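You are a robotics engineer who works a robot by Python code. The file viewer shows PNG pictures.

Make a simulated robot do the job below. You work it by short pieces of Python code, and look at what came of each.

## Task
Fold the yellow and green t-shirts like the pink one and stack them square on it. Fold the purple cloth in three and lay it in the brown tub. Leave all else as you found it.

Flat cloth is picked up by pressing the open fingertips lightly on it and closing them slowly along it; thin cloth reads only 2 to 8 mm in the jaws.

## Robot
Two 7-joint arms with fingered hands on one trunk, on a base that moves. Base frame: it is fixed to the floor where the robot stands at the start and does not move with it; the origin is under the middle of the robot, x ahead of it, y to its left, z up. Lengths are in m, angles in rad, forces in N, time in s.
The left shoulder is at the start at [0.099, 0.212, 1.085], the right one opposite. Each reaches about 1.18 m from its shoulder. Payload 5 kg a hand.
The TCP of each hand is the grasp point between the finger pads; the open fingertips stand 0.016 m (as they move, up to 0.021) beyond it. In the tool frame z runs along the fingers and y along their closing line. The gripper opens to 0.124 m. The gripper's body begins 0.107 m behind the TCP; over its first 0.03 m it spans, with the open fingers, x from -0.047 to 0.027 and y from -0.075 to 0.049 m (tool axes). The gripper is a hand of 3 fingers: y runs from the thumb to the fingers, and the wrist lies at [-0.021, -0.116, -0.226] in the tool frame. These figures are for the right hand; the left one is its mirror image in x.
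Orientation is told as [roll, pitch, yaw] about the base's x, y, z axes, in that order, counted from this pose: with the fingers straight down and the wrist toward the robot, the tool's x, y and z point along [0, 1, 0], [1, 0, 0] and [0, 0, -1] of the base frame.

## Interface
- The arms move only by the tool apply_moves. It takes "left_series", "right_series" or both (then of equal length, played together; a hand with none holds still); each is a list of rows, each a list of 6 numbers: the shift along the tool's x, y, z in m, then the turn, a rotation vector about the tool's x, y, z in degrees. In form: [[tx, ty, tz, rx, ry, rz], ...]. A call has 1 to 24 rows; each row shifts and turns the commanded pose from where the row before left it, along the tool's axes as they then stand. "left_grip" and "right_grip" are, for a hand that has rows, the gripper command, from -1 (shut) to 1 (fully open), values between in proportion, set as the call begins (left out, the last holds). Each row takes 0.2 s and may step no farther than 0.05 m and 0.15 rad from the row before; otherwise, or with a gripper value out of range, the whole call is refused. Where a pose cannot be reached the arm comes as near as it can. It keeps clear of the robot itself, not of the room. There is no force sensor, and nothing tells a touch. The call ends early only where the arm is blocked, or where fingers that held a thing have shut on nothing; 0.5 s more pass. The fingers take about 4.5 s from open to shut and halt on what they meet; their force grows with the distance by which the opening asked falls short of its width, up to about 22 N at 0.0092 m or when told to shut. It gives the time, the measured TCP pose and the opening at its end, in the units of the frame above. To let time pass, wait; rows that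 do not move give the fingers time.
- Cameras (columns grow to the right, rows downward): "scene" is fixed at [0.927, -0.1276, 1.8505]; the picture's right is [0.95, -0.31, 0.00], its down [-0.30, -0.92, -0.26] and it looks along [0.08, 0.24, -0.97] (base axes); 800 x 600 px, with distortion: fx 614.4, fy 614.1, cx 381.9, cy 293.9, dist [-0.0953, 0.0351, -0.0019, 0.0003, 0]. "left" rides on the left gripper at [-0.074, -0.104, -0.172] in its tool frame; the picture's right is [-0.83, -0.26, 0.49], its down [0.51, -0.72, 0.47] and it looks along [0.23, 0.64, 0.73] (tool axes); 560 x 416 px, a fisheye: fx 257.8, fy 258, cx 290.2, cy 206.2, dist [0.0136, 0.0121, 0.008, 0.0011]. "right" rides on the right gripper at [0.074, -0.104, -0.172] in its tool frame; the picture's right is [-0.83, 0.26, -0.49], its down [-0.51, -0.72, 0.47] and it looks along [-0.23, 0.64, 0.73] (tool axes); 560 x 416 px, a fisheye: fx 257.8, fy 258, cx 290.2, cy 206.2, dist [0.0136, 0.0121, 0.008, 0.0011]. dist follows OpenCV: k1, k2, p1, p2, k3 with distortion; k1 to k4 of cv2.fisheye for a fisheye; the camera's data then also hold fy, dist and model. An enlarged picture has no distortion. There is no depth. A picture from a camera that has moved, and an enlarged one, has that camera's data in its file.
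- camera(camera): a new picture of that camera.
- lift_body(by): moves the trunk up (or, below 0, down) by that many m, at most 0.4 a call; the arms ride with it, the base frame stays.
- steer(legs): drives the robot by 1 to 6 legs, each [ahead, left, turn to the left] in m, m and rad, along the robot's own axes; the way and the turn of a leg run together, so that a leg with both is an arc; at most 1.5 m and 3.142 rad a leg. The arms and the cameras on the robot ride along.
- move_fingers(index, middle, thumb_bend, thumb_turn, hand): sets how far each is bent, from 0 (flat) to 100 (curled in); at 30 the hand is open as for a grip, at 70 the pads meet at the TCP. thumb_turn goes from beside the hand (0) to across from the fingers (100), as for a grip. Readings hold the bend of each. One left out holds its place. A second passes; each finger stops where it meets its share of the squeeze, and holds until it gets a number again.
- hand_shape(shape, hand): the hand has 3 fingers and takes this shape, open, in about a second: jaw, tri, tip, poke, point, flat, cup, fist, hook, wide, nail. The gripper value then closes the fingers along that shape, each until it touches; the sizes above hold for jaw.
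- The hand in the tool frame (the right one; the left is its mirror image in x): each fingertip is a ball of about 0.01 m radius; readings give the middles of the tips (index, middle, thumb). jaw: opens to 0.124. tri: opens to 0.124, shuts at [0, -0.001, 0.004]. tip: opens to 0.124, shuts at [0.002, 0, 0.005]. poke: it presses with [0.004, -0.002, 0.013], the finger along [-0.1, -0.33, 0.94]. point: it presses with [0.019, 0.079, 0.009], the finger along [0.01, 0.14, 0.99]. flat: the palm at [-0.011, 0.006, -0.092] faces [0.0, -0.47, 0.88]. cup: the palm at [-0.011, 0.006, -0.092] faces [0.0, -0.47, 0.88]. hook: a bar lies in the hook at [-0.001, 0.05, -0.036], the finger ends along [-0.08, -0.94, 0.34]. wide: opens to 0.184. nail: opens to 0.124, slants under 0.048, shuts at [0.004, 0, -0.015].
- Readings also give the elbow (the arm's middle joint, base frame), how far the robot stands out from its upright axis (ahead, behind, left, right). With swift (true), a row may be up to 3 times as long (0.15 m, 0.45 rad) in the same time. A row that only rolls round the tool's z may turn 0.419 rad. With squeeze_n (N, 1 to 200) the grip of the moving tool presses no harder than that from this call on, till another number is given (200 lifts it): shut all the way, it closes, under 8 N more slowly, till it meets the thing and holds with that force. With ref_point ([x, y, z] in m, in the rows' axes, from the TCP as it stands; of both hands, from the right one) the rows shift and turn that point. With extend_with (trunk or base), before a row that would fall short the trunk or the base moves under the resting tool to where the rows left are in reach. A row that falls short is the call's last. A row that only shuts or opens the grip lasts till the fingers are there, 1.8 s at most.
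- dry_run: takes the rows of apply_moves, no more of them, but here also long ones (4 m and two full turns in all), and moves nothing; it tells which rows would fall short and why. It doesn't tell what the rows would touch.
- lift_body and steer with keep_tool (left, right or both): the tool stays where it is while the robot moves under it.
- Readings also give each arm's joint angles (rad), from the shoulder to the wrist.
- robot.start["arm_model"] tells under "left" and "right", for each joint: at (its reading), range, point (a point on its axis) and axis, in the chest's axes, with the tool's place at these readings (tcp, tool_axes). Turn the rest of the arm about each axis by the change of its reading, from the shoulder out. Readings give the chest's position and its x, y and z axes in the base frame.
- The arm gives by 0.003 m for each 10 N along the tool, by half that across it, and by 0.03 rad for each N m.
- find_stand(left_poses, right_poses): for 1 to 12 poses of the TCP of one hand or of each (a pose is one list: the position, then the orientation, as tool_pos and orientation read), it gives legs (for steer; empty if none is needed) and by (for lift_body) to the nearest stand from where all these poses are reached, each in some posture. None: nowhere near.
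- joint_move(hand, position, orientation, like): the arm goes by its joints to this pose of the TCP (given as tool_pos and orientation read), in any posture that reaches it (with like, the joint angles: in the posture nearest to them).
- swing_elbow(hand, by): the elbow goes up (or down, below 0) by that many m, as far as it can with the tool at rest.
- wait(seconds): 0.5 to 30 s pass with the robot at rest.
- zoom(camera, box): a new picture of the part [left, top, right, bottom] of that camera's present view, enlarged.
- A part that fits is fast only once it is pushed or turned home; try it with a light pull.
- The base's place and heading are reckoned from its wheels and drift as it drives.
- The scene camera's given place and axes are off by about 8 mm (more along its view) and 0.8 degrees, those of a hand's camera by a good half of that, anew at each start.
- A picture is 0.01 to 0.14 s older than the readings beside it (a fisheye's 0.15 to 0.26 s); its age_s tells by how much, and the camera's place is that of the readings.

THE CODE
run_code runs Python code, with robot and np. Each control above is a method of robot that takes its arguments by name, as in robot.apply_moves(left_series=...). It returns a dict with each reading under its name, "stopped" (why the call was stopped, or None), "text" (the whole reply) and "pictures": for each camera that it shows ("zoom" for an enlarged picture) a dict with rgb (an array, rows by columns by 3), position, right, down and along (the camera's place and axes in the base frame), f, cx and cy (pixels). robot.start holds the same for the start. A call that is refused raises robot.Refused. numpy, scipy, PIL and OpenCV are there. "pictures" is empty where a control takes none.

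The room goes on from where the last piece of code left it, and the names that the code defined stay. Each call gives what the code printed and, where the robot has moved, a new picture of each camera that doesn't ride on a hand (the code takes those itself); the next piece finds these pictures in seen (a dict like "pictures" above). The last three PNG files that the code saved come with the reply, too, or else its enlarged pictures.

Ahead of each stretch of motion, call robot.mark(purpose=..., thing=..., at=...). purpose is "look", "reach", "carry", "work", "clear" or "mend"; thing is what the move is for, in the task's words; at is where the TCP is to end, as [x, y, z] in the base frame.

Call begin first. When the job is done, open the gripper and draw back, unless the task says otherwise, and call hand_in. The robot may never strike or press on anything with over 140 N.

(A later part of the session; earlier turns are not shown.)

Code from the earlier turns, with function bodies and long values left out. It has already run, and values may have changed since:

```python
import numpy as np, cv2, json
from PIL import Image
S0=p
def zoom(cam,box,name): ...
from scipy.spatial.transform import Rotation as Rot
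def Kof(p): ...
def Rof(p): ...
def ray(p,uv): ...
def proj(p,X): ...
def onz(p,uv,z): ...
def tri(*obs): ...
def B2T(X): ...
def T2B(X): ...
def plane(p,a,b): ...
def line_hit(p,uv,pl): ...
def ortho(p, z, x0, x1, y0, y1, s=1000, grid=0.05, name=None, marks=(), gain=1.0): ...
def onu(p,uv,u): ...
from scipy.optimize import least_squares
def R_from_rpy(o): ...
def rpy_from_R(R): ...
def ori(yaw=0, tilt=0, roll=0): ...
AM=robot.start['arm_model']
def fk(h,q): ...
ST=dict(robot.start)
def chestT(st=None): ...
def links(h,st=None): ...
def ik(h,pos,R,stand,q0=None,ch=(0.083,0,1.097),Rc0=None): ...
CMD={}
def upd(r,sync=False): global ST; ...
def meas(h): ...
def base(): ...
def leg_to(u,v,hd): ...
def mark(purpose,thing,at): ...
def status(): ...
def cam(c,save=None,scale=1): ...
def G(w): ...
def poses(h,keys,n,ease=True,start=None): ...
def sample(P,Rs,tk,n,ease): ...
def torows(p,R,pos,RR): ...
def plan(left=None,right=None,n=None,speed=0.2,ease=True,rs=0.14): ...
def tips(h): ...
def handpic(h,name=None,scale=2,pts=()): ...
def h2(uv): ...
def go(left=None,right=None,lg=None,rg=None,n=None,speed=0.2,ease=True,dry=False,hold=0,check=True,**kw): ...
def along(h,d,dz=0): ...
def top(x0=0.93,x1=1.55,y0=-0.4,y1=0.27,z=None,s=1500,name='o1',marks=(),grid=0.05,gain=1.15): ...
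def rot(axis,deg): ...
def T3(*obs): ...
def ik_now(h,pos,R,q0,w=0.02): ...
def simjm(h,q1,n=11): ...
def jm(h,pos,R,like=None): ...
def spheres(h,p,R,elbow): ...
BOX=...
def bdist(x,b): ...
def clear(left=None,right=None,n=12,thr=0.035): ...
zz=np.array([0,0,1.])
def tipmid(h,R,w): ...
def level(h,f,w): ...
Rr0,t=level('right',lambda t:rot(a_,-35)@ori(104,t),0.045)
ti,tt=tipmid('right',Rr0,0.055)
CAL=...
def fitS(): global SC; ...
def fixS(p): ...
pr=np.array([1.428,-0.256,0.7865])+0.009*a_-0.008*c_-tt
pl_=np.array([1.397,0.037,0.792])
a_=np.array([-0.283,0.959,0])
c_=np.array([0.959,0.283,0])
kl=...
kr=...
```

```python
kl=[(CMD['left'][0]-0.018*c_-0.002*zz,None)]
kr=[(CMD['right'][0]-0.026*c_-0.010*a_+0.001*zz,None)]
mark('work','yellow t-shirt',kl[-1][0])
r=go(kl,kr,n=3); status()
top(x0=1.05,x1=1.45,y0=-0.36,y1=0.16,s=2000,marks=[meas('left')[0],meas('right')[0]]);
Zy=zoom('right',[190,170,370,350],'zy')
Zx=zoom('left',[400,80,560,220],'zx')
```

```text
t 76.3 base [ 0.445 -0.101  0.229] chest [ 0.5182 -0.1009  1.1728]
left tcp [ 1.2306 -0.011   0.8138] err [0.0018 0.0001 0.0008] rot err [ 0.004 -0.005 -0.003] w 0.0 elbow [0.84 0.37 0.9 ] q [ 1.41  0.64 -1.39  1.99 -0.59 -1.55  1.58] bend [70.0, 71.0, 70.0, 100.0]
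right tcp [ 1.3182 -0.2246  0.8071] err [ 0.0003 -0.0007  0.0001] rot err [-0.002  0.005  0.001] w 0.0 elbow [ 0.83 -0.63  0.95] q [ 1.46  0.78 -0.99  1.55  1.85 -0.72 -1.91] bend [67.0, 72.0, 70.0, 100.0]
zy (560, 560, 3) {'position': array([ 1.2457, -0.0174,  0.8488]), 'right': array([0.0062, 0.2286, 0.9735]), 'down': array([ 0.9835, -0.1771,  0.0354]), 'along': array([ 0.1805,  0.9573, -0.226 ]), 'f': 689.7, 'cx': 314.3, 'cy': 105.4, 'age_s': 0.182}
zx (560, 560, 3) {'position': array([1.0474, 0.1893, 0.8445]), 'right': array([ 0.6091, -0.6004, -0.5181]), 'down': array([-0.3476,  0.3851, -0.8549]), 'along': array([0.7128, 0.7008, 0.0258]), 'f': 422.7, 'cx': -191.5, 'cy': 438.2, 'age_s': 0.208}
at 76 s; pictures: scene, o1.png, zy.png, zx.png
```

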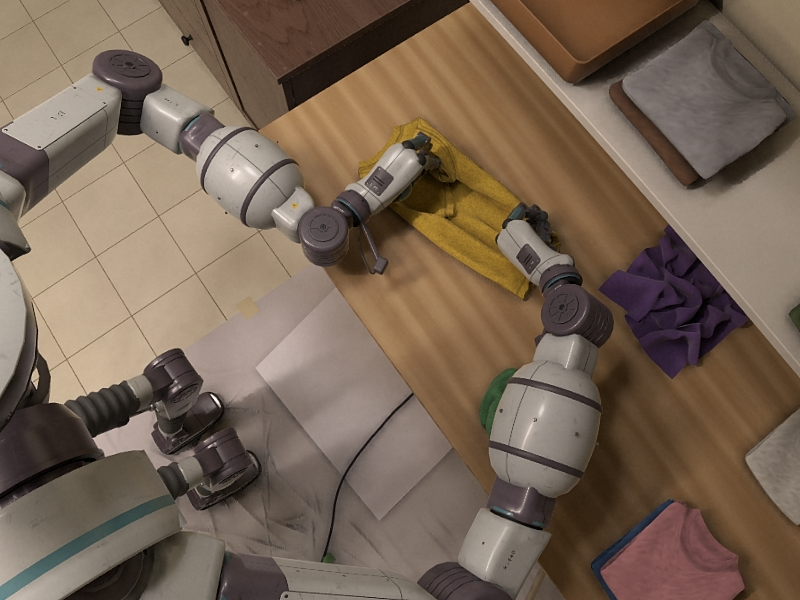

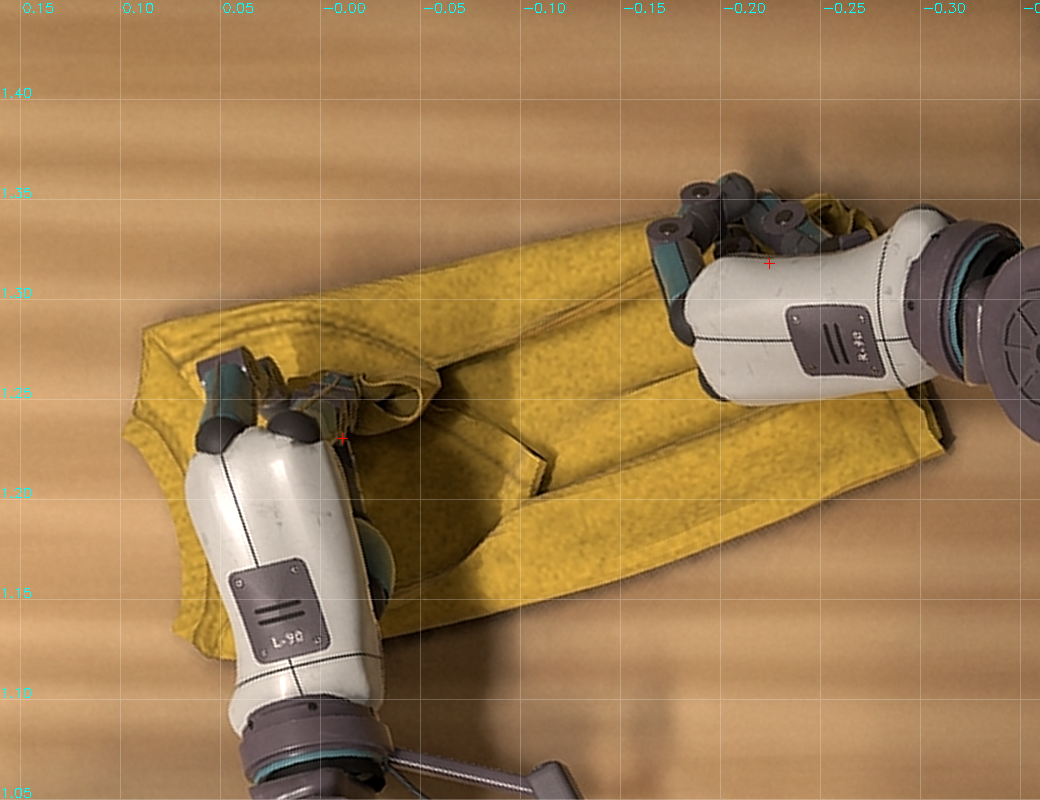

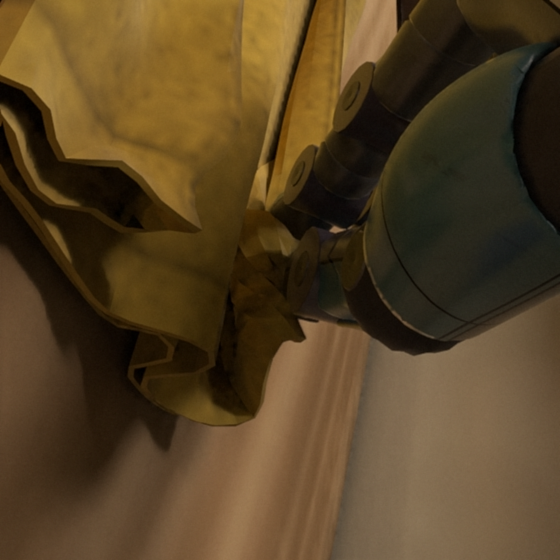

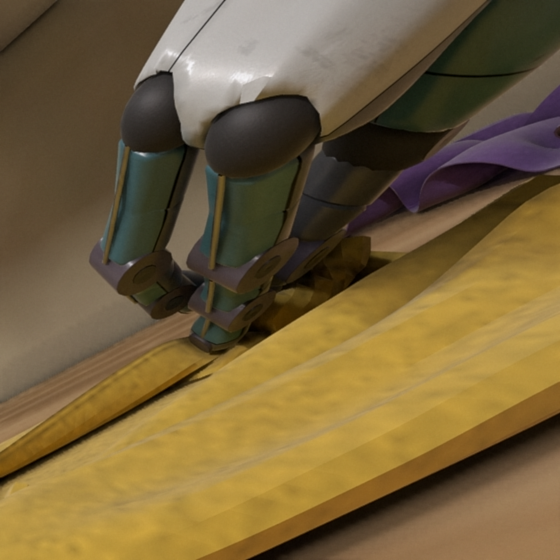

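```python
mark('clear','yellow t-shirt',(1.14,-0.03,0.86))
r=go(None,[(CMD['right'][0]+0.014*c_-0.004*a_+0.003*zz,None)],n=2)
pl0=CMD['left'][0].copy(); pr0=CMD['right'][0].copy()
r=go([(pl0+0.003*zz,None)],[(pr0-0.022*a_+0.002*zz,None)],lg=G(0.022),rg=G(0.05),n=9,ease=False); status()
r=go([(pl0-0.03*c_+0.002*zz,ori(14,46)),(pl0-0.075*c_+0.006*zz,ori(14,42)),(pl0-0.10*c_+0.05*zz,ori(10,30))],[(pr0-0.024*a_-0.012*c_+0.014*zz,None),(pr0-0.035*a_-0.03*c_+0.04*zz,None),(pr0-0.10*a_-0.05*c_+0.08*zz,rot(a_,-25)@ori(80))],n=10); status()
top(x0=1.05,x1=1.45,y0=-0.36,y1=0.16,s=2000,marks=[meas('left')[0],meas('right')[0]]);
R=handpic('right')
```

```text
t 79.6 base [ 0.445 -0.101  0.229] chest [ 0.518  -0.1009  1.1728]
left tcp [ 1.2301 -0.0114  0.8169] err [ 0.0014 -0.0003  0.0009] rot err [ 0.004 -0.005 -0.003] w 0.0227 elbow [0.84 0.37 0.9 ] q [ 1.41  0.64 -1.39  2.   -0.58 -1.55  1.58] bend [63.0, 62.0, 62.0, 100.0]
right tcp [ 1.3391 -0.2458  0.8122] err [ 0.0005 -0.0009  0.0002] rot err [-0.001  0.006  0.001] w 0.0495 elbow [ 0.84 -0.62  0.95] q [ 1.46  0.77 -0.96  1.47  1.89 -0.78 -1.97] bend [54.0, 54.0, 53.0, 100.0]
t 82.2 base [ 0.445 -0.101  0.229] chest [ 0.5183 -0.1007  1.1724]
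left tcp [ 1.1339 -0.04    0.8635] err [ 0.0011 -0.0006  0.0005] rot err [ 0.005 -0.005 -0.   ] w 0.0227 elbow [0.85 0.37 0.91] q [ 1.43  0.64 -1.24  2.28 -0.14 -1.74  1.37] bend [63.0, 62.0, 62.0, 100.0]
right tcp [ 1.3133 -0.3343  0.8903] err [ 0.0005 -0.0004  0.0003] rot err [ 0.001  0.006 -0.006] w 0.0497 elbow [ 0.83 -0.67  1.04] q [ 1.69  0.92 -1.08  1.53  1.8  -0.91 -1.14] bend [54.0, 54.0, 53.0, 100.0]
at 82 s; pictures: scene, o1.png, right.png
```

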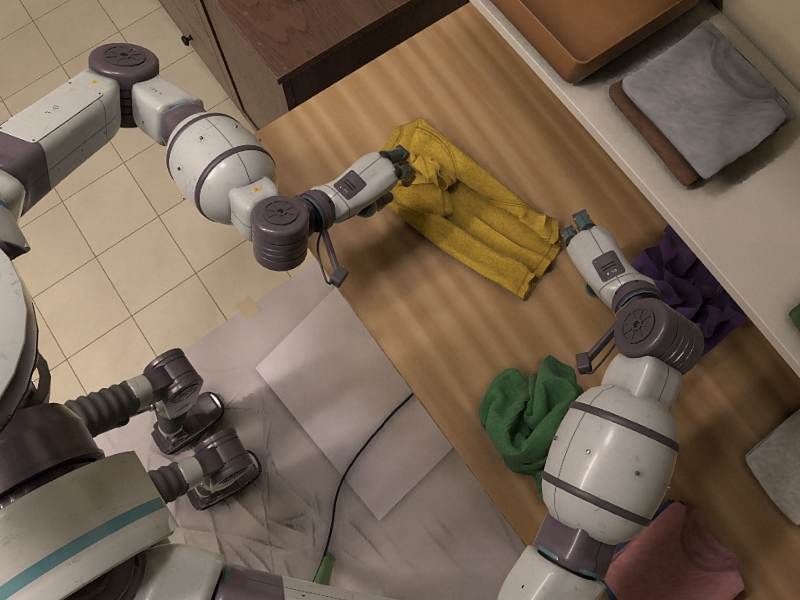

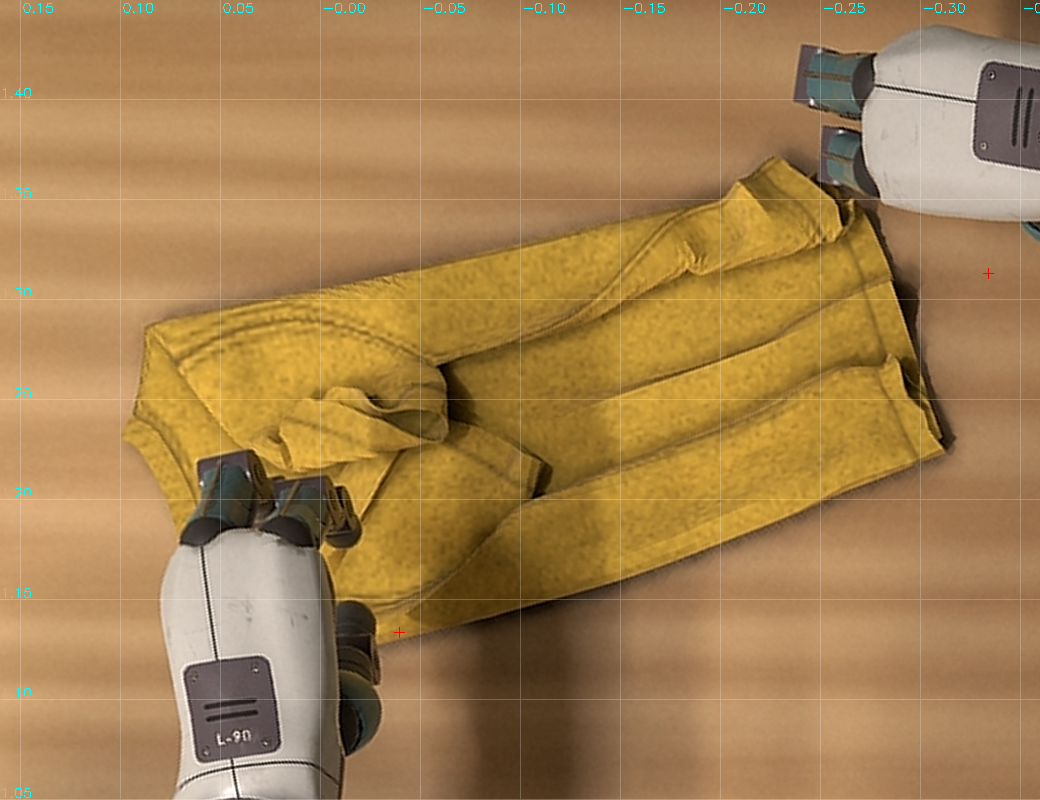

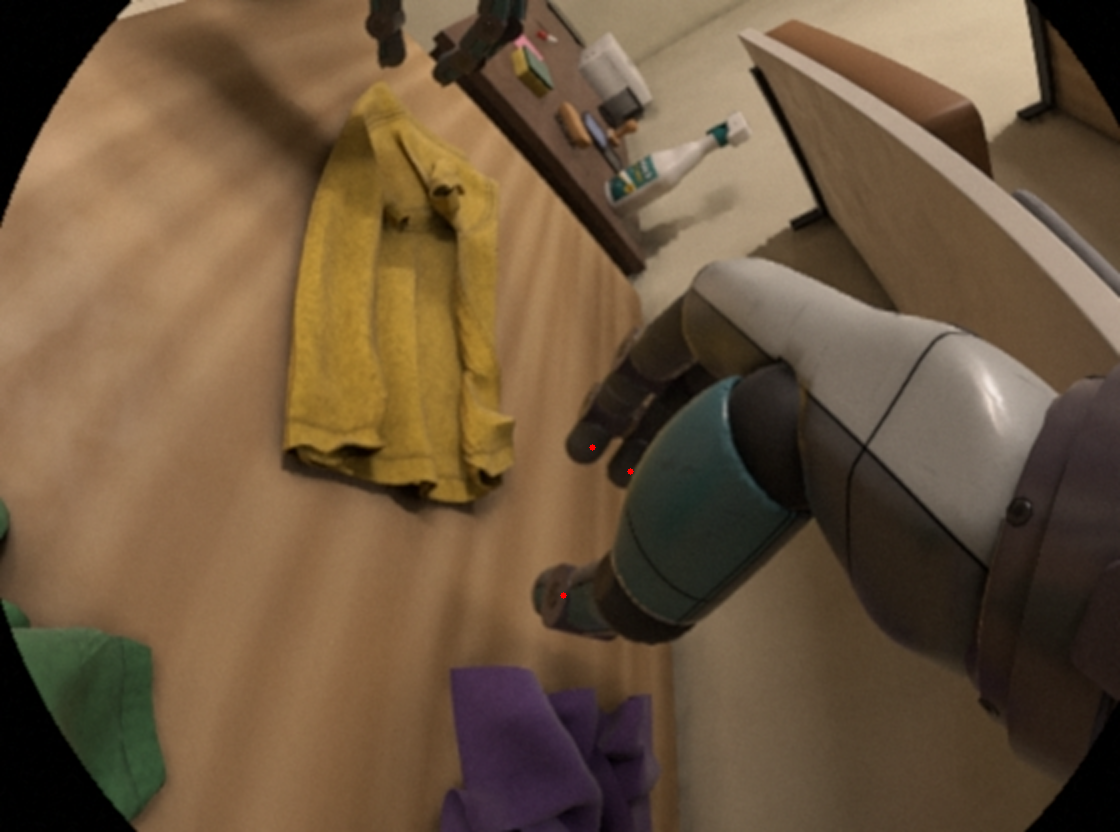

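```python
def chest_for(stand,dz=0):
    b=base(); c,Rc=chestT(); Q0=Rot.from_euler('z',-b[2]).as_matrix(); cl=Q0@(c-[b[0],b[1],0]); Rl_=Q0@Rc
    Q=Rot.from_euler('z',stand[2],degrees=True).as_matrix(); return np.array([stand[0],stand[1],dz])+Q@cl, Q@Rl_
def ik_at(h,pos,R,q0,ch,w=0.02):
    c,Rc=ch; q0=np.array(q0,float); rg=np.array(AM[h]['range'])
    def f(q):
        p,Rt,P=fk(h,q); return np.r_[(c+Rc@p-pos)*10,Rot.from_matrix((Rc@Rt)@R.T).as_rotvec()*2,(q-q0)*w]
    s=least_squares(f,np.clip(q0,rg[:,0]+.06,rg[:,1]-.06),bounds=(rg[:,0]+.05,rg[:,1]-.05))
    p,Rt,P=fk(h,s.x); return s.x,np.linalg.norm(s.fun[:6]),c+P@Rc.T
def trial(stand,seq,dz=0,q0=None,thr=0.06):
    ch=chest_for(stand,dz); q={h:np.array(q0[h] if q0 else ST[h+'_joint angles']) for h in('left','right')}
    print('stand',stand,dz)
    for i,step in enumerate(seq):
        S={}; txt=''
        for h,(p,R) in zip(('left','right'),step):
            q[h],e,P=ik_at(h,np.array(p),R,q[h],ch); S[h]=spheres(h,np.array(p),R,P[3])
            bad={}
            for nme,c,r in S[h]:
                for bn,b in BOX.items():
                    d=bdist(c,b)-r
                    if d<bad.get(bn,(thr,))[0] and not(bn=='table' and d>0.03): bad[bn]=(round(float(d),3),nme)
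            txt+=' | %s e%.3f q2 %.2f q4 %.2f q6 %.2f elb %s %s'%(h[0],e,q[h][1],q[h][3],q[h][5],P[3].round(2),bad)
        d=min((round(float(np.linalg.norm(c1-c2)-r1-r2),3),n1,n2) for n1,c1,r1 in S['left'] for n2,c2,r2 in S['right'])
        print(i,txt,d)
    return q
pick=[(((1.262,0.055,0.795),ori(-110)),((1.145,0.02,0.795),ori(-50))),
      (((1.28,-0.02,0.95),ori(-100,15)),((1.16,-0.06,0.95),ori(-40,15))),
      (((1.2,-0.12,1.2),ori(-65,40)),((1.12,-0.22,1.2),ori(-5,40)))]
for s in [(0.445,-0.10,0),(0.48,-0.05,-15),(0.52,0.0,-25)]: trial(s,pick)
place=[(((1.22,-0.775,1.23),ori(-45,45)),((1.22,-0.895,1.23),ori(5,45))),
       (((1.03,-0.775,1.01),ori(-45,25)),((1.03,-0.895,1.01),ori(0,25))),
       (((1.15,-0.775,0.95),ori(-45,0)),((1.15,-0.895,0.95),ori(5,0))),
       (((1.21,-0.775,0.85),ori(-40,-20)),((1.21,-0.895,0.85),ori(10,-20)))]
for s in [(0.52,-0.22,-25),(0.6,-0.2,-35),(0.66,-0.15,-45)]: trial(s,place,dz=0.05)
```

```text
stand (0.445, -0.1, 0) 0
0  | l e0.001 q2 0.37 q4 1.20 q6 -1.85 elb [0.91 0.27 0.9 ] {'shelf': (0.013, 'wrist'), 'tub': (0.034, 'wrist')} | r e0.001 q2 0.14 q4 1.66 q6 -1.96 elb [ 1.   -0.34  1.07] {} (-0.035, 'fore2', 'cam')
1  | l e0.000 q2 0.28 q4 1.22 q6 -1.82 elb [0.94 0.23 0.94] {'shelf': (-0.031, 'wrist'), 'tub': (-0.043, 'wrist')} | r e0.000 q2 0.25 q4 1.91 q6 -1.96 elb [ 1.   -0.4   1.24] {} (0.022, 'fore2', 'cam')
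2  | l e0.000 q2 0.10 q4 1.88 q6 -1.53 elb [0.94 0.15 0.9 ] {} | r e0.000 q2 0.88 q4 2.44 q6 -1.57 elb [ 0.82 -0.66  1.33] {} (0.108, 'knuckle', 'knuckle')
stand (0.48, -0.05, -15) 0
0  | l e0.001 q2 0.67 q4 1.53 q6 -1.78 elb [0.95 0.34 0.88] {'shelf': (0.013, 'wrist'), 'tub': (0.034, 'wrist'), 'dresser': (0.06, 'fore4')} | r e0.001 q2 -0.05 q4 1.67 q6 -1.96 elb [ 0.98 -0.34  1.05] {} (-0.001, 'fore2', 'cam')
1  | l e0.000 q2 0.58 q4 1.55 q6 -1.74 elb [0.99 0.3  0.9 ] {'shelf': (-0.031, 'wrist'), 'tub': (-0.043, 'wrist')} | r e0.000 q2 0.07 q4 1.91 q6 -1.96 elb [ 0.97 -0.4   1.22] {} (0.062, 'fore2', 'cam')
2  | l e0.000 q2 0.35 q4 2.11 q6 -1.51 elb [1.01 0.2  0.88] {} | r e0.000 q2 0.73 q4 2.40 q6 -1.46 elb [ 0.77 -0.65  1.32] {} (0.108, 'knuckle', 'knuckle')
stand (0.52, 0.0, -25) 0
0  | l e0.001 q2 0.77 q4 1.75 q6 -1.74 elb [0.98 0.39 0.86] {'shelf': (0.013, 'wrist'), 'tub': (0.034, 'wrist'), 'dresser': (0.039, 'fore4')} | r e0.001 q2 -0.12 q4 1.75 q6 -1.96 elb [ 0.97 -0.34  1.05] {} (0.023, 'fore2', 'cam')
1  | l e0.000 q2 0.69 q4 1.77 q6 -1.70 elb [1.03 0.33 0.87] {'shelf': (-0.031, 'wrist'), 'tub': (-0.043, 'wrist'), 'dresser': (0.02, 'elbow')} | r e0.000 q2 0.00 q4 1.97 q6 -1.96 elb [ 0.96 -0.4   1.2 ] {} (0.065, 'knuckle', 'knuckle')
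2  | l e0.000 q2 0.45 q4 2.27 q6 -1.56 elb [1.07 0.21 0.87] {'dresser': (0.051, 'elbow')} | r e0.000 q2 0.69 q4 2.41 q6 -1.36 elb [ 0.73 -0.63  1.3 ] {} (0.108, 'knuckle', 'knuckle')
stand (0.52, -0.22, -25) 0.05
0  | l e0.000 q2 0.23 q4 1.74 q6 -1.20 elb [ 1.15 -0.19  1.13] {} | r e0.001 q2 1.05 q4 1.63 q6 -0.55 elb [ 0.57 -0.92  1.14] {'pole': (-0.023, 'fore2')} (0.1, 'knuckle', 'knuckle')
1  | l e0.000 q2 0.09 q4 1.90 q6 -1.54 elb [ 1.1  -0.24  1.03] {} | r e0.000 q2 1.45 q4 1.98 q6 -0.47 elb [ 0.39 -0.91  1.18] {'pole': (0.009, 'wrist')} (0.068, 'cam', 'cam')
2  | l e0.000 q2 0.07 q4 1.48 q6 -1.48 elb [ 1.1  -0.26  1.04] {} | r e0.000 q2 1.00 q4 1.55 q6 -1.05 elb [ 0.6  -0.91  1.13] {'pole': (-0.009, 'fore2')} (0.034, 'cam', 'cam')
3  | l e0.000 q2 -0.08 q4 0.96 q6 -1.49 elb [ 1.07 -0.32  1.05] {} | r e0.000 q2 0.67 q4 1.08 q6 -1.28 elb [ 0.74 -0.86  1.11] {'printer': (0.056, 'thumbbase')} (-0.01, 'cam', 'cam')
stand (0.6, -0.2, -35) 0.05
0  | l e0.000 q2 0.34 q4 1.93 q6 -1.42 elb [ 1.24 -0.23  1.12] {'shelf': (0.037, 'elbow')} | r e0.001 q2 0.96 q4 1.66 q6 -0.55 elb [ 0.57 -0.9   1.14] {'pole': (-0.014, 'fore2')} (0.1, 'knuckle', 'knuckle')
1  | l e0.000 q2 0.14 q4 2.02 q6 -1.74 elb [ 1.17 -0.3   1.01] {} | r e0.000 q2 1.35 q4 1.98 q6 -0.51 elb [ 0.39 -0.87  1.16] {'pole': (0.009, 'wrist')} (0.068, 'cam', 'cam')
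2  | l e0.000 q2 0.19 q4 1.69 q6 -1.65 elb [ 1.18 -0.28  1.01] {} | r e0.000 q2 0.92 q4 1.58 q6 -1.04 elb [ 0.6  -0.9   1.13] {'pole': (-0.001, 'fore2')} (0.034, 'cam', 'cam')
3  | l e0.000 q2 0.11 q4 1.28 q6 -1.64 elb [ 1.16 -0.31  1.  ] {} | r e0.000 q2 0.60 q4 1.16 q6 -1.27 elb [ 0.74 -0.85  1.12] {'printer': (0.056, 'thumbbase')} (-0.01, 'cam', 'cam')
stand (0.66, -0.15, -45) 0.05
0  | l e0.000 q2 0.40 q4 1.98 q6 -1.57 elb [ 1.3  -0.27  1.11] {'shelf': (-0.02, 'elbow'), 'shelfstack': (0.012, 'elbow')} | r e0.000 q2 0.82 q4 1.54 q6 -0.59 elb [ 0.58 -0.84  1.14] {'pole': (0.014, 'fore2')} (0.1, 'knuckle', 'knuckle')
1  | l e0.000 q2 0.16 q4 2.00 q6 -1.86 elb [ 1.21 -0.34  1.  ] {} | r e0.000 q2 1.20 q4 1.85 q6 -0.59 elb [ 0.4  -0.8   1.14] {'pole': (0.009, 'wrist')} (0.068, 'cam', 'cam')
2  | l e0.000 q2 0.24 q4 1.74 q6 -1.75 elb [ 1.23 -0.3   1.  ] {} | r e0.000 q2 0.79 q4 1.48 q6 -1.03 elb [ 0.6  -0.84  1.14] {'pole': (0.025, 'fore2')} (0.034, 'cam', 'cam')
3  | l e0.000 q2 0.20 q4 1.38 q6 -1.72 elb [ 1.22 -0.31  0.98] {} | r e0.000 q2 0.46 q4 1.05 q6 -1.24 elb [ 0.76 -0.8   1.13] {'printer': (0.056, 'thumbbase')} (-0.01, 'cam', 'cam')
at 82 s; pictures: none, as the robot has not moved
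```

```python
def chest_for(stand,dz=0):
    b=base(); c,Rc=chestT(); Q0=Rot.from_euler('z',-b[2]).as_matrix(); cl=Q0@(c-[b[0],b[1],0]); Rl_=Q0@Rc
    cl=cl+np.array([-0.14*dz,0,0.95*dz]); Rl_=Rot.from_euler('y',-50*dz,degrees=True).as_matrix()@Rl_
    Q=Rot.from_euler('z',stand[2],degrees=True).as_matrix(); return np.array([stand[0],stand[1],0])+Q@cl, Q@Rl_
pick=[(((1.262,0.055,0.795),ori(-100)),((1.145,0.02,0.795),ori(-45))),
      (((1.225,0.02,0.85),ori(-95,10)),((1.11,-0.025,0.85),ori(-40,10))),
      (((1.21,-0.06,1.0),ori(-85,20)),((1.10,-0.12,1.0),ori(-30,20))),
      (((1.17,-0.17,1.22),ori(-70,35)),((1.10,-0.27,1.22),ori(-15,35)))]
for s in [(0.445,-0.10,0),(0.50,-0.02,-22)]: qq=trial(s,pick,dz=0.12)
place=[(((1.23,-0.765,1.24),ori(-75,30)),((1.23,-0.885,1.24),ori(-20,30))),
       (((1.13,-0.765,1.12),ori(-82,20)),((1.13,-0.885,1.12),ori(-30,20))),
       (((1.04,-0.765,1.02),ori(-85,10)),((1.04,-0.885,1.02),ori(-35,10))),
       (((1.15,-0.765,0.96),ori(-65,0)),((1.15,-0.885,0.96),ori(-10,0))),
       (((1.20,-0.765,0.85),ori(-55,-15)),((1.20,-0.885,0.85),ori(10,-15)))]
ql={'left':[1.2,0.5,-0.6,2.0,0.5,-1.6,0.5],'right':[1.2,0.6,-0.5,1.8,0.6,-1.3,0.8]}
for s in [(0.55,-0.2,-30),(0.62,-0.17,-38)]: trial(s,place,dz=0.12,q0=ql,thr=0.12)
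```

```text
stand (0.445, -0.1, 0) 0.12
0  | l e0.001 q2 0.36 q4 1.08 q6 -1.62 elb [0.87 0.26 0.99] {'shelf': (0.019, 'wrist'), 'tub': (0.04, 'wrist')} | r e0.001 q2 0.12 q4 1.54 q6 -1.96 elb [ 0.91 -0.33  1.  ] {} (-0.02, 'fore2', 'cam')
1  | l e0.000 q2 0.38 q4 1.30 q6 -1.61 elb [0.84 0.28 0.96] {'shelf': (0.029, 'wrist'), 'tub': (0.045, 'wrist')} | r e0.000 q2 0.21 q4 1.79 q6 -1.96 elb [ 0.98 -0.38  1.14] {} (0.008, 'fore2', 'cam')
2  | l e0.000 q2 0.33 q4 1.57 q6 -1.54 elb [0.85 0.26 0.96] {} | r e0.000 q2 0.40 q4 2.16 q6 -1.96 elb [ 0.97 -0.47  1.3 ] {} (0.072, 'knuckle', 'knuckle')
3  | l e0.000 q2 0.16 q4 1.88 q6 -1.42 elb [0.89 0.18 0.98] {} | r e0.027 q2 0.90 q4 2.46 q6 -1.71 elb [ 0.82 -0.67  1.4 ] {} (0.092, 'knuckle', 'knuckle')
stand (0.5, -0.02, -22) 0.12
0  | l e0.001 q2 0.77 q4 1.57 q6 -1.47 elb [0.92 0.39 0.97] {'shelf': (0.019, 'wrist'), 'tub': (0.04, 'wrist')} | r e0.001 q2 -0.12 q4 1.58 q6 -1.95 elb [ 0.81 -0.27  0.92] {} (0.026, 'fore1', 'cam')
1  | l e0.000 q2 0.77 q4 1.73 q6 -1.40 elb [0.89 0.4  0.95] {'shelf': (0.029, 'wrist'), 'tub': (0.045, 'wrist')} | r e0.000 q2 -0.10 q4 1.84 q6 -1.96 elb [ 0.73 -0.26  0.86] {} (0.055, 'knuckle', 'knuckle')
2  | l e0.000 q2 0.72 q4 1.95 q6 -1.33 elb [0.92 0.37 0.95] {} | r e0.000 q2 -0.00 q4 2.17 q6 -1.96 elb [ 0.74 -0.31  0.87] {} (0.072, 'knuckle', 'knuckle')
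3  | l e0.000 q2 0.52 q4 2.21 q6 -1.34 elb [1.   0.26 0.97] {} | r e0.000 q2 0.19 q4 2.42 q6 -1.85 elb [ 0.79 -0.44  0.96] {} (0.092, 'knuckle', 'knuckle')
stand (0.55, -0.2, -30) 0.12
0  | l e0.000 q2 0.13 q4 1.59 q6 -1.19 elb [ 1.12 -0.23  1.08] {'upper': (0.097, 'wrist')} | r e0.000 q2 0.66 q4 1.69 q6 -1.17 elb [ 0.67 -0.84  1.11] {'pole': (0.08, 'fore3')} (0.069, 'knuckle', 'palm')
1  | l e0.000 q2 0.13 q4 1.70 q6 -1.28 elb [ 1.09 -0.22  1.03] {} | r e0.000 q2 0.80 q4 1.90 q6 -1.33 elb [ 0.58 -0.84  1.06] {'pole': (0.081, 'fore2')} (0.041, 'knuckle', 'palm')
2  | l e0.000 q2 0.09 q4 1.74 q6 -1.37 elb [ 1.06 -0.23  0.99] {} | r e0.000 q2 0.93 q4 2.00 q6 -1.37 elb [ 0.49 -0.84  1.05] {'pole': (0.087, 'fore2')} (0.021, 'palm', 'cam')
3  | l e0.000 q2 0.07 q4 1.49 q6 -1.43 elb [ 1.07 -0.25  1.01] {} | r e0.000 q2 0.70 q4 1.56 q6 -1.31 elb [ 0.62 -0.82  1.04] {'pole': (0.054, 'fore2')} (0.037, 'knuckle', 'palm')
4  | l e0.000 q2 -0.03 q4 1.09 q6 -1.44 elb [ 1.05 -0.29  1.03] {'shelf': (0.094, 'wrist')} | r e0.000 q2 0.48 q4 1.06 q6 -1.37 elb [ 0.73 -0.78  1.05] {'printer': (0.06, 'thumbbase'), 'pole': (0.112, 'fore3')} (0.014, 'knuckle', 'knuckle')
stand (0.62, -0.17, -38) 0.12
0  | l e0.000 q2 0.22 q4 1.76 q6 -1.27 elb [ 1.19 -0.24  1.06] {'upper': (0.097, 'wrist'), 'shelf': (0.085, 'elbow'), 'shelfstack': (0.116, 'fore3')} | r e0.000 q2 0.61 q4 1.70 q6 -1.16 elb [ 0.68 -0.81  1.1 ] {'pole': (0.093, 'fore2')} (0.069, 'knuckle', 'palm')
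1  | l e0.000 q2 0.20 q4 1.84 q6 -1.34 elb [ 1.17 -0.24  1.01] {} | r e0.000 q2 0.75 q4 1.90 q6 -1.30 elb [ 0.58 -0.81  1.06] {'pole': (0.097, 'fore2')} (0.041, 'knuckle', 'palm')
2  | l e0.000 q2 0.14 q4 1.85 q6 -1.42 elb [ 1.13 -0.25  0.98] {} | r e0.000 q2 0.88 q4 1.99 q6 -1.34 elb [ 0.5  -0.8   1.04] {'pole': (0.106, 'fore1')} (0.021, 'palm', 'cam')
3  | l e0.000 q2 0.14 q4 1.63 q6 -1.51 elb [ 1.14 -0.25  0.99] {} | r e0.000 q2 0.65 q4 1.56 q6 -1.31 elb [ 0.63 -0.79  1.04] {'pole': (0.069, 'fore2')} (0.037, 'knuckle', 'palm')
4  | l e0.000 q2 0.07 q4 1.28 q6 -1.53 elb [ 1.12 -0.28  1.  ] {'shelf': (0.094, 'wrist')} | r e0.000 q2 0.44 q4 1.09 q6 -1.39 elb [ 0.74 -0.76  1.05] {'printer': (0.06, 'thumbbase')} (0.014, 'knuckle', 'knuckle')
at 82 s; pictures: none, as the robot has not moved
```

```python
mark('reach','yellow t-shirt',(1.15,0.02,0.85))
r=upd(robot.lift_body(by=0.12,keep_tool='both'),True); status()
r=upd(robot.steer(legs=[leg_to(0.50,-0.02,-22)],keep_tool='both'),True); status()
kl=[((1.19,0.04,0.875),ori(-45,15)),((1.235,0.085,0.835),ori(-97,0))]
kr=[((1.20,-0.17,0.89),ori(15,0)),((1.115,0.03,0.845),ori(-42,0))]
clear(kl,kr); go(kl,kr,dry=True)
```

```text
t 84.4 base [ 0.445 -0.101  0.229] chest [ 0.4904 -0.1007  1.293 ]
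left tcp [ 1.134  -0.0396  0.8626] err [0. 0. 0.] rot err [0. 0. 0.] w 0.0227 elbow [0.8  0.37 1.01] q [ 1.21  0.65 -1.4   2.08 -0.26 -1.56  1.54] bend [63.0, 62.0, 62.0, 100.0]
right tcp [ 1.3132 -0.335   0.889 ] err [0. 0. 0.] rot err [0. 0. 0.] w 0.0497 elbow [ 0.82 -0.64  1.12] q [ 1.43  0.83 -1.14  1.35  1.87 -0.8  -1.35] bend [54.0, 54.0, 53.0, 100.0]
t 88.1 base [  0.507  -0.021 -22.231] chest [ 0.5435 -0.0352  1.2926]
left tcp [ 1.1342 -0.0418  0.864 ] err [0. 0. 0.] rot err [0. 0. 0.] w 0.0227 elbow [0.97 0.38 1.02] q [ 1.06  0.85 -1.34  2.28 -0.33 -1.88  1.7 ] bend [63.0, 62.0, 62.0, 100.0]
right tcp [ 1.3127 -0.337   0.8903] err [0. 0. 0.] rot err [0. 0. 0.] w 0.0497 elbow [ 0.79 -0.56  1.1 ] q [ 1.52  0.45 -1.19  1.16  1.87 -0.97 -1.52] bend [54.0, 54.0, 53.0, 100.0]
left end q [ 1.49  1.22 -1.44  1.67  1.98 -0.9  -1.13] elbow [0.97 0.49 1.2 ]
right end q [ 1.35 -0.07 -1.48  1.69  0.32 -1.99  1.83] elbow [ 0.86 -0.32  1.01]
clear N 20 {('left', 'wrist', 'shelf'): (0.016, 19), ('left', 'wrist', 'tub'): (0.032, 19)}
N 20 ['every row is in reach']
at 88 s; pictures: scene
```

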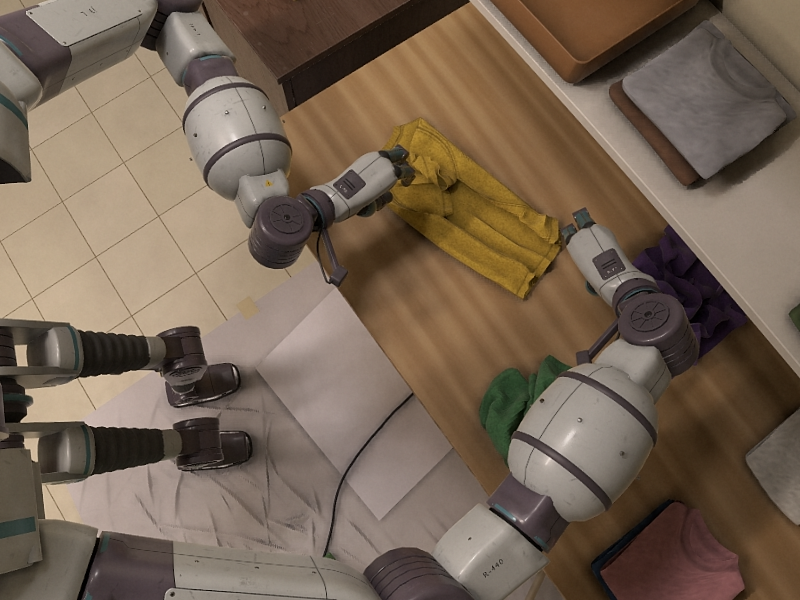

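```python
kl=[((1.18,0.05,0.875),ori(-45,15)),((1.225,0.10,0.835),ori(-97,0))]
kr=[((1.21,-0.22,0.89),ori(25,0)),((1.12,-0.09,0.865),ori(-25,0))]
r=go(kl,kr,lg=G(0.045),rg=G(0.045)); status()
top(x0=1.05,x1=1.40,y0=-0.2,y1=0.16,s=2500,z=0.782,grid=0.02,marks=[meas('left')[0],meas('right')[0]]);
L=cam('left');R=cam('right')
a=ortho(L,0.782,1.08,1.34,-0.08,0.16,s=2500,grid=0.02,marks=tips('left'),gain=1.3)
b=ortho(R,0.782,1.08,1.34,-0.08,0.16,s=2500,grid=0.02,marks=tips('right'),gain=1.3)
Image.fromarray(np.hstack([a,b])).save('o2.png')
R=handpic('right')
```

```text
t 92.3 base [  0.507  -0.021 -22.231] chest [ 0.543  -0.0352  1.2922]
left tcp [1.2249 0.0995 0.8355] err [-0.0001 -0.0005  0.0005] rot err [-0.001 -0.002 -0.001] w 0.0431 elbow [0.96 0.5  1.21] q [ 1.56  1.26 -1.54  1.7   2.02 -0.87 -1.16] bend [56.0, 56.0, 57.0, 100.0]
right tcp [ 1.1199 -0.0898  0.8663] err [-0.0001  0.0002  0.0013] rot err [ 0.005 -0.002  0.001] w 0.0464 elbow [ 0.83 -0.46  1.04] q [ 1.42  0.24 -1.45  1.92  0.4  -1.74  1.55] bend [55.0, 55.0, 55.0, 100.0]
at 92 s; pictures: scene, o1.png, o2.png, right.png
```

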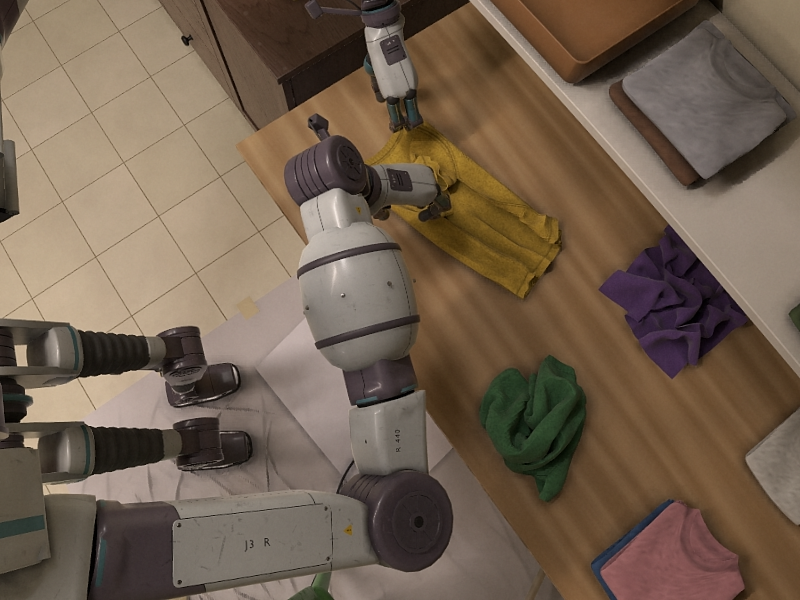

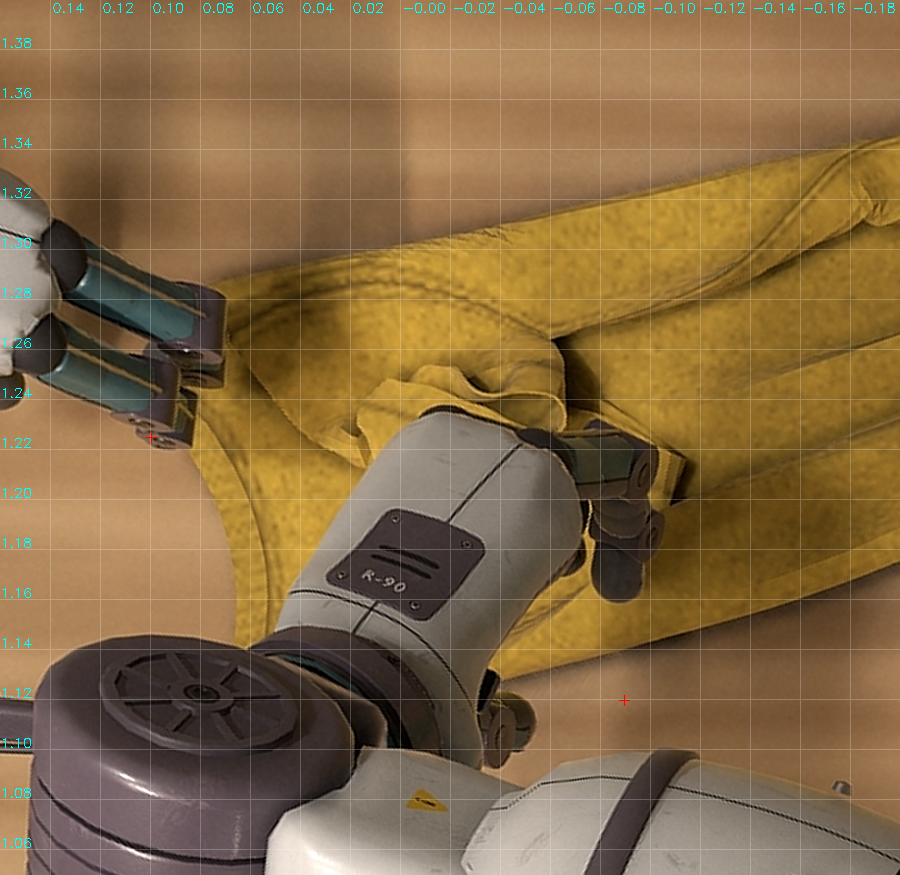

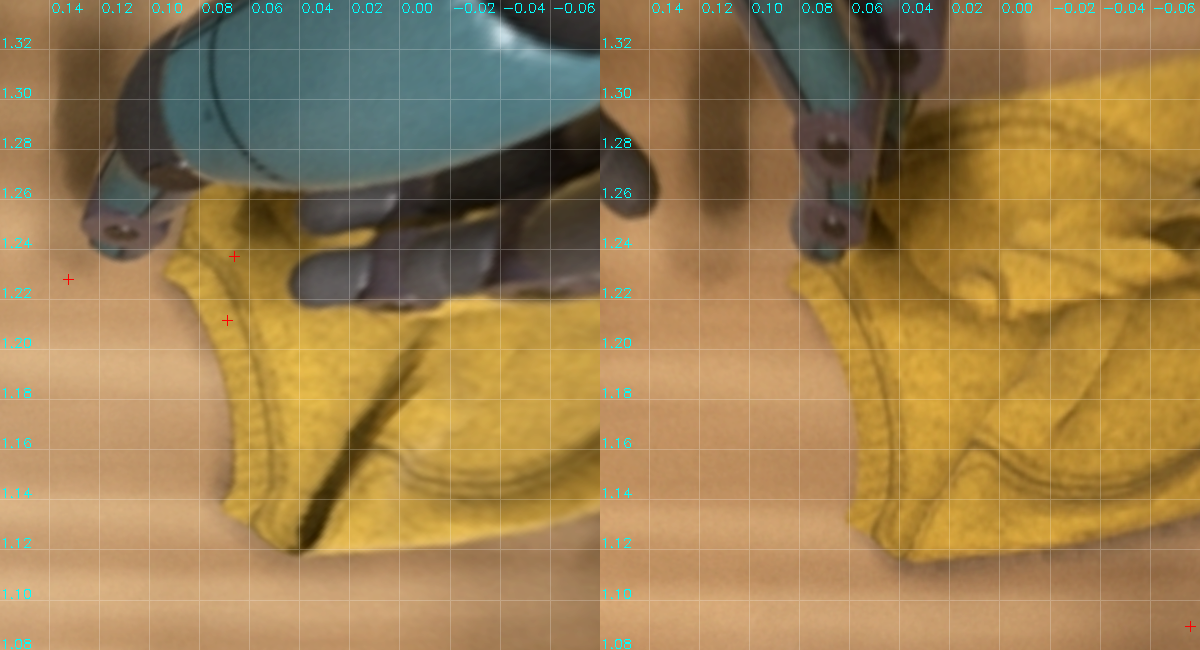

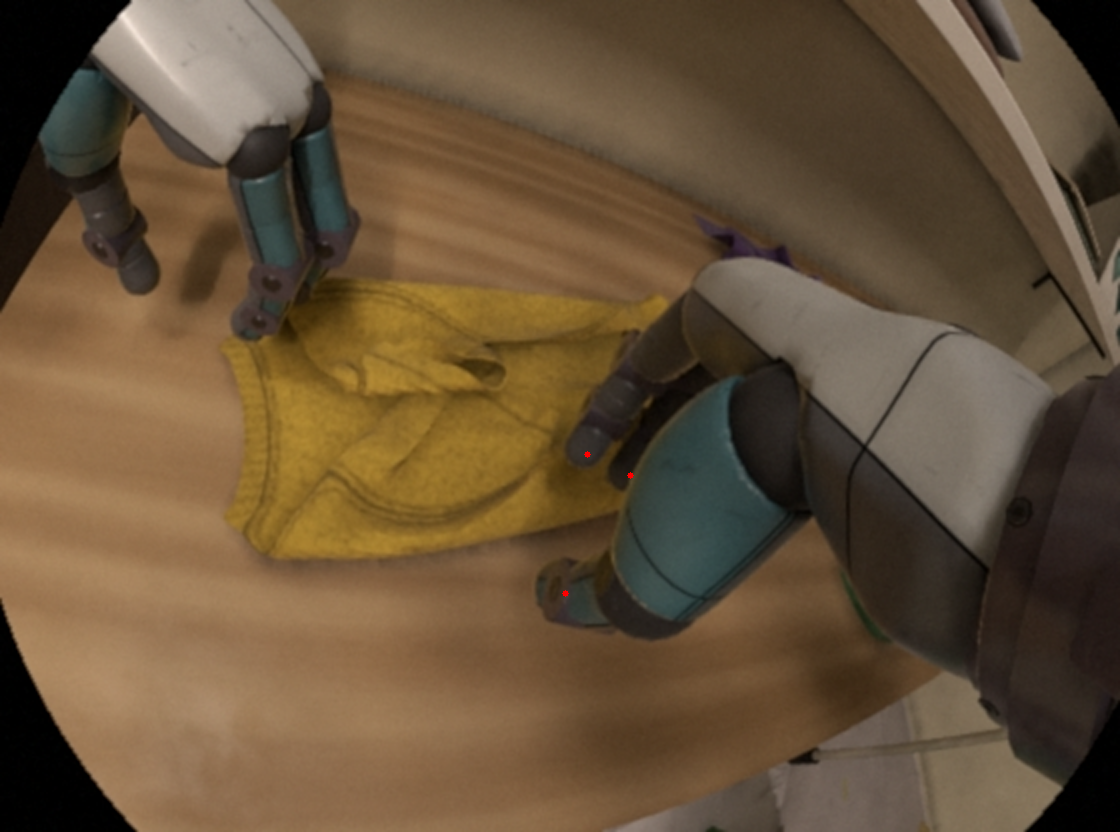

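```python
Rl0=rot((0,1,0),-8)@ori(-97,0); Rr0=ori(-45)
pl_=np.array([1.275,0.043,0.795]); pr=np.array([1.144,0.010,0.794])
kl=[((1.255,0.06,0.818),Rl0),(pl_+[-0.002,0,0.012],Rl0),(pl_,Rl0)]
kr=[((1.135,-0.01,0.84),ori(-42)),(pr+[0,0,0.016],Rr0),(pr,Rr0)]
clear(kl,kr)
mark('reach','yellow t-shirt',pr)
r=go(kl,kr,speed=0.12); status()
Zy=zoom('right',[180,150,380,350],'zy')
Zx=zoom('left',[200,160,400,360],'zx')
```

```text
left end q [ 1.54  1.13 -1.55  1.61  1.89 -0.73 -1.14] elbow [1.   0.46 1.19]
right end q [ 1.31 -0.06 -1.49  1.57  0.28 -1.89  1.83] elbow [ 0.85 -0.32  1.  ]
clear N 12 {('left', 'wrist', 'shelf'): (0.024, 9), ('LR', 'cam', 'cam'): (0.026, 9)}
t 93.9 base [  0.507  -0.021 -22.231] chest [ 0.5415 -0.0348  1.2927]
left tcp [1.2739 0.0425 0.7972] err [-0.0011 -0.0005  0.0022] rot err [-0.003  0.003 -0.002] w 0.0431 elbow [1.   0.46 1.19] q [ 1.56  1.13 -1.58  1.61  1.91 -0.73 -1.15] bend [56.0, 56.0, 57.0, 100.0]
right tcp [1.1436 0.0104 0.7971] err [-0.0004  0.0004  0.0031] rot err [-0.004 -0.006 -0.001] w 0.0466 elbow [ 0.88 -0.33  1.03] q [ 1.4  -0.06 -1.58  1.58  0.4  -1.86  1.93] bend [55.0, 55.0, 55.0, 100.0]
zy (560, 560, 3) {'position': array([1.0309, 0.4633, 0.9675]), 'right': array([-0.1585, -0.8556,  0.4928]), 'down': array([-0.8714, -0.1136, -0.4774]), 'along': array([ 0.4645, -0.5051, -0.7274]), 'f': 614.1, 'cx': 311.5, 'cy': 148.8, 'age_s': 0.184}
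zx (560, 560, 3) {'position': array([1.0924, 0.5025, 0.9595]), 'right': array([-0.792 ,  0.1313, -0.5963]), 'down': array([ 0.4281,  0.8157, -0.389 ]), 'along': array([ 0.4353, -0.5633, -0.7022]), 'f': 604.2, 'cx': 249.3, 'cy': 120.5, 'age_s': 0.21}
at 94 s; pictures: scene, zy.png, zx.png
```

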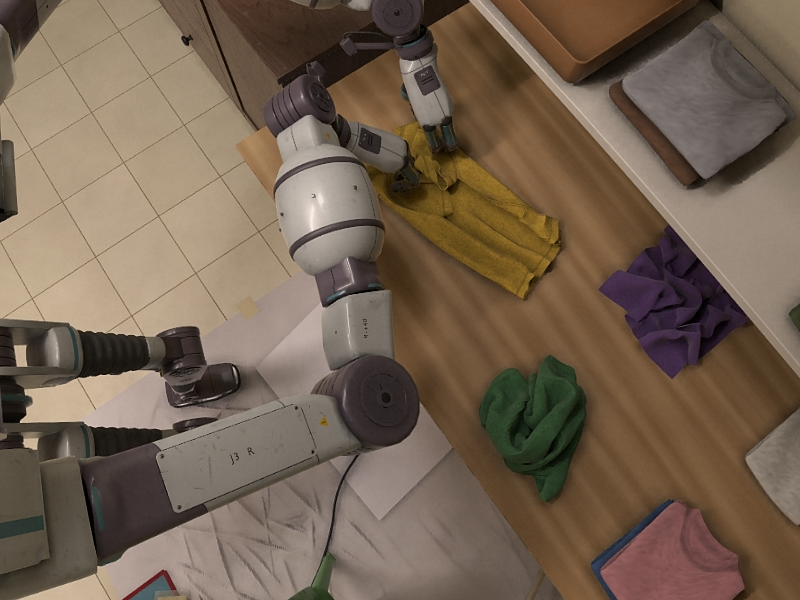

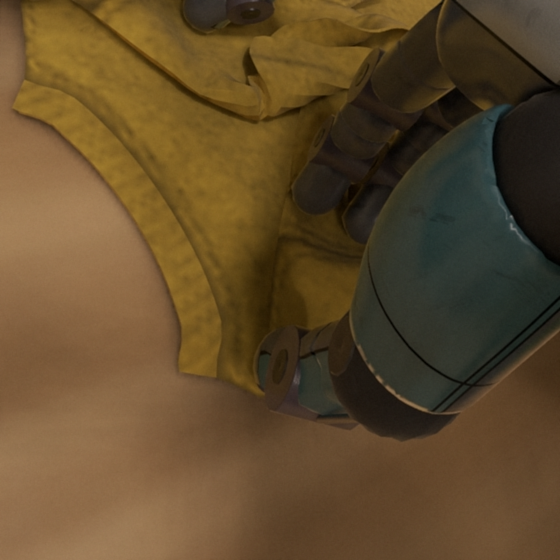

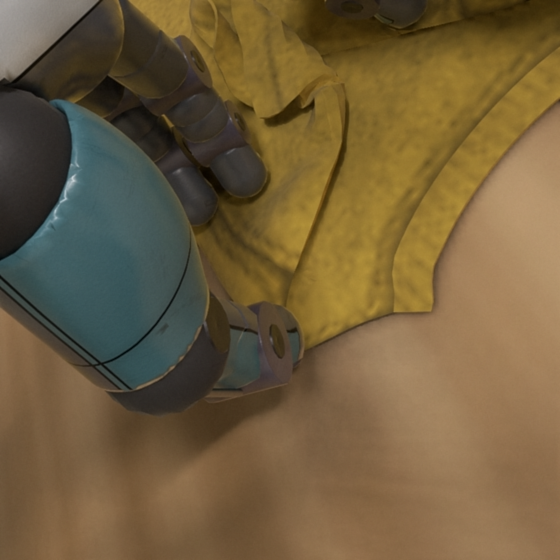

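```python
mark('carry','yellow t-shirt',along('right',0.018))
r=go([(along('left',0.018,0.0005),None)],[(along('right',0.018,0.001),None)],lg=-1,rg=-1,n=8,ease=False,hold=3); status()
print(ST['left_fingertips'],ST['right_fingertips'])
Zy=zoom('right',[180,130,380,330],'zy')
Zx=zoom('left',[200,140,400,340],'zx')
```

```text
t 96.7 base [  0.507  -0.021 -22.231] chest [ 0.5422 -0.0346  1.2925]
left tcp [1.2727 0.0254 0.798 ] err [-0.0002  0.0003  0.0025] rot err [-0.003  0.001 -0.002] w 0.0 elbow [1.01 0.45 1.19] q [ 1.57  1.1  -1.58  1.62  1.88 -0.72 -1.11] bend [70.0, 72.0, 70.0, 100.0]
right tcp [ 1.1564 -0.001   0.7979] err [-0.0003  0.0017  0.0029] rot err [ 0.    -0.004  0.001] w 0.0 elbow [ 0.88 -0.34  1.03] q [ 1.41 -0.04 -1.57  1.56  0.4  -1.84  1.9 ] bend [68.0, 71.0, 70.0, 100.0]
[[-0.0097, 0.0074, 0.0056], [0.0148, 0.0001, 0.0041], [-0.0007, -0.0124, 0.0038]] [[0.0032, 0.0076, 0.0055], [-0.0156, 0.0052, 0.0042], [-0.0017, -0.0142, 0.0052]]
zy (560, 560, 3) {'position': array([1.0465, 0.4552, 0.969 ]), 'right': array([-0.1551, -0.8575,  0.4906]), 'down': array([-0.8727, -0.1138, -0.4747]), 'along': array([ 0.4629, -0.5017, -0.7307]), 'f': 632.5, 'cx': 311.4, 'cy': 207.1, 'age_s': 0.177}
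zx (560, 560, 3) {'position': array([1.0955, 0.4853, 0.9603]), 'right': array([-0.7912,  0.1321, -0.5971]), 'down': array([ 0.4282,  0.8167, -0.3868]), 'along': array([ 0.4366, -0.5618, -0.7027]), 'f': 624.0, 'cx': 249.4, 'cy': 177.8, 'age_s': 0.203}
at 97 s; pictures: scene, zy.png, zx.png
```

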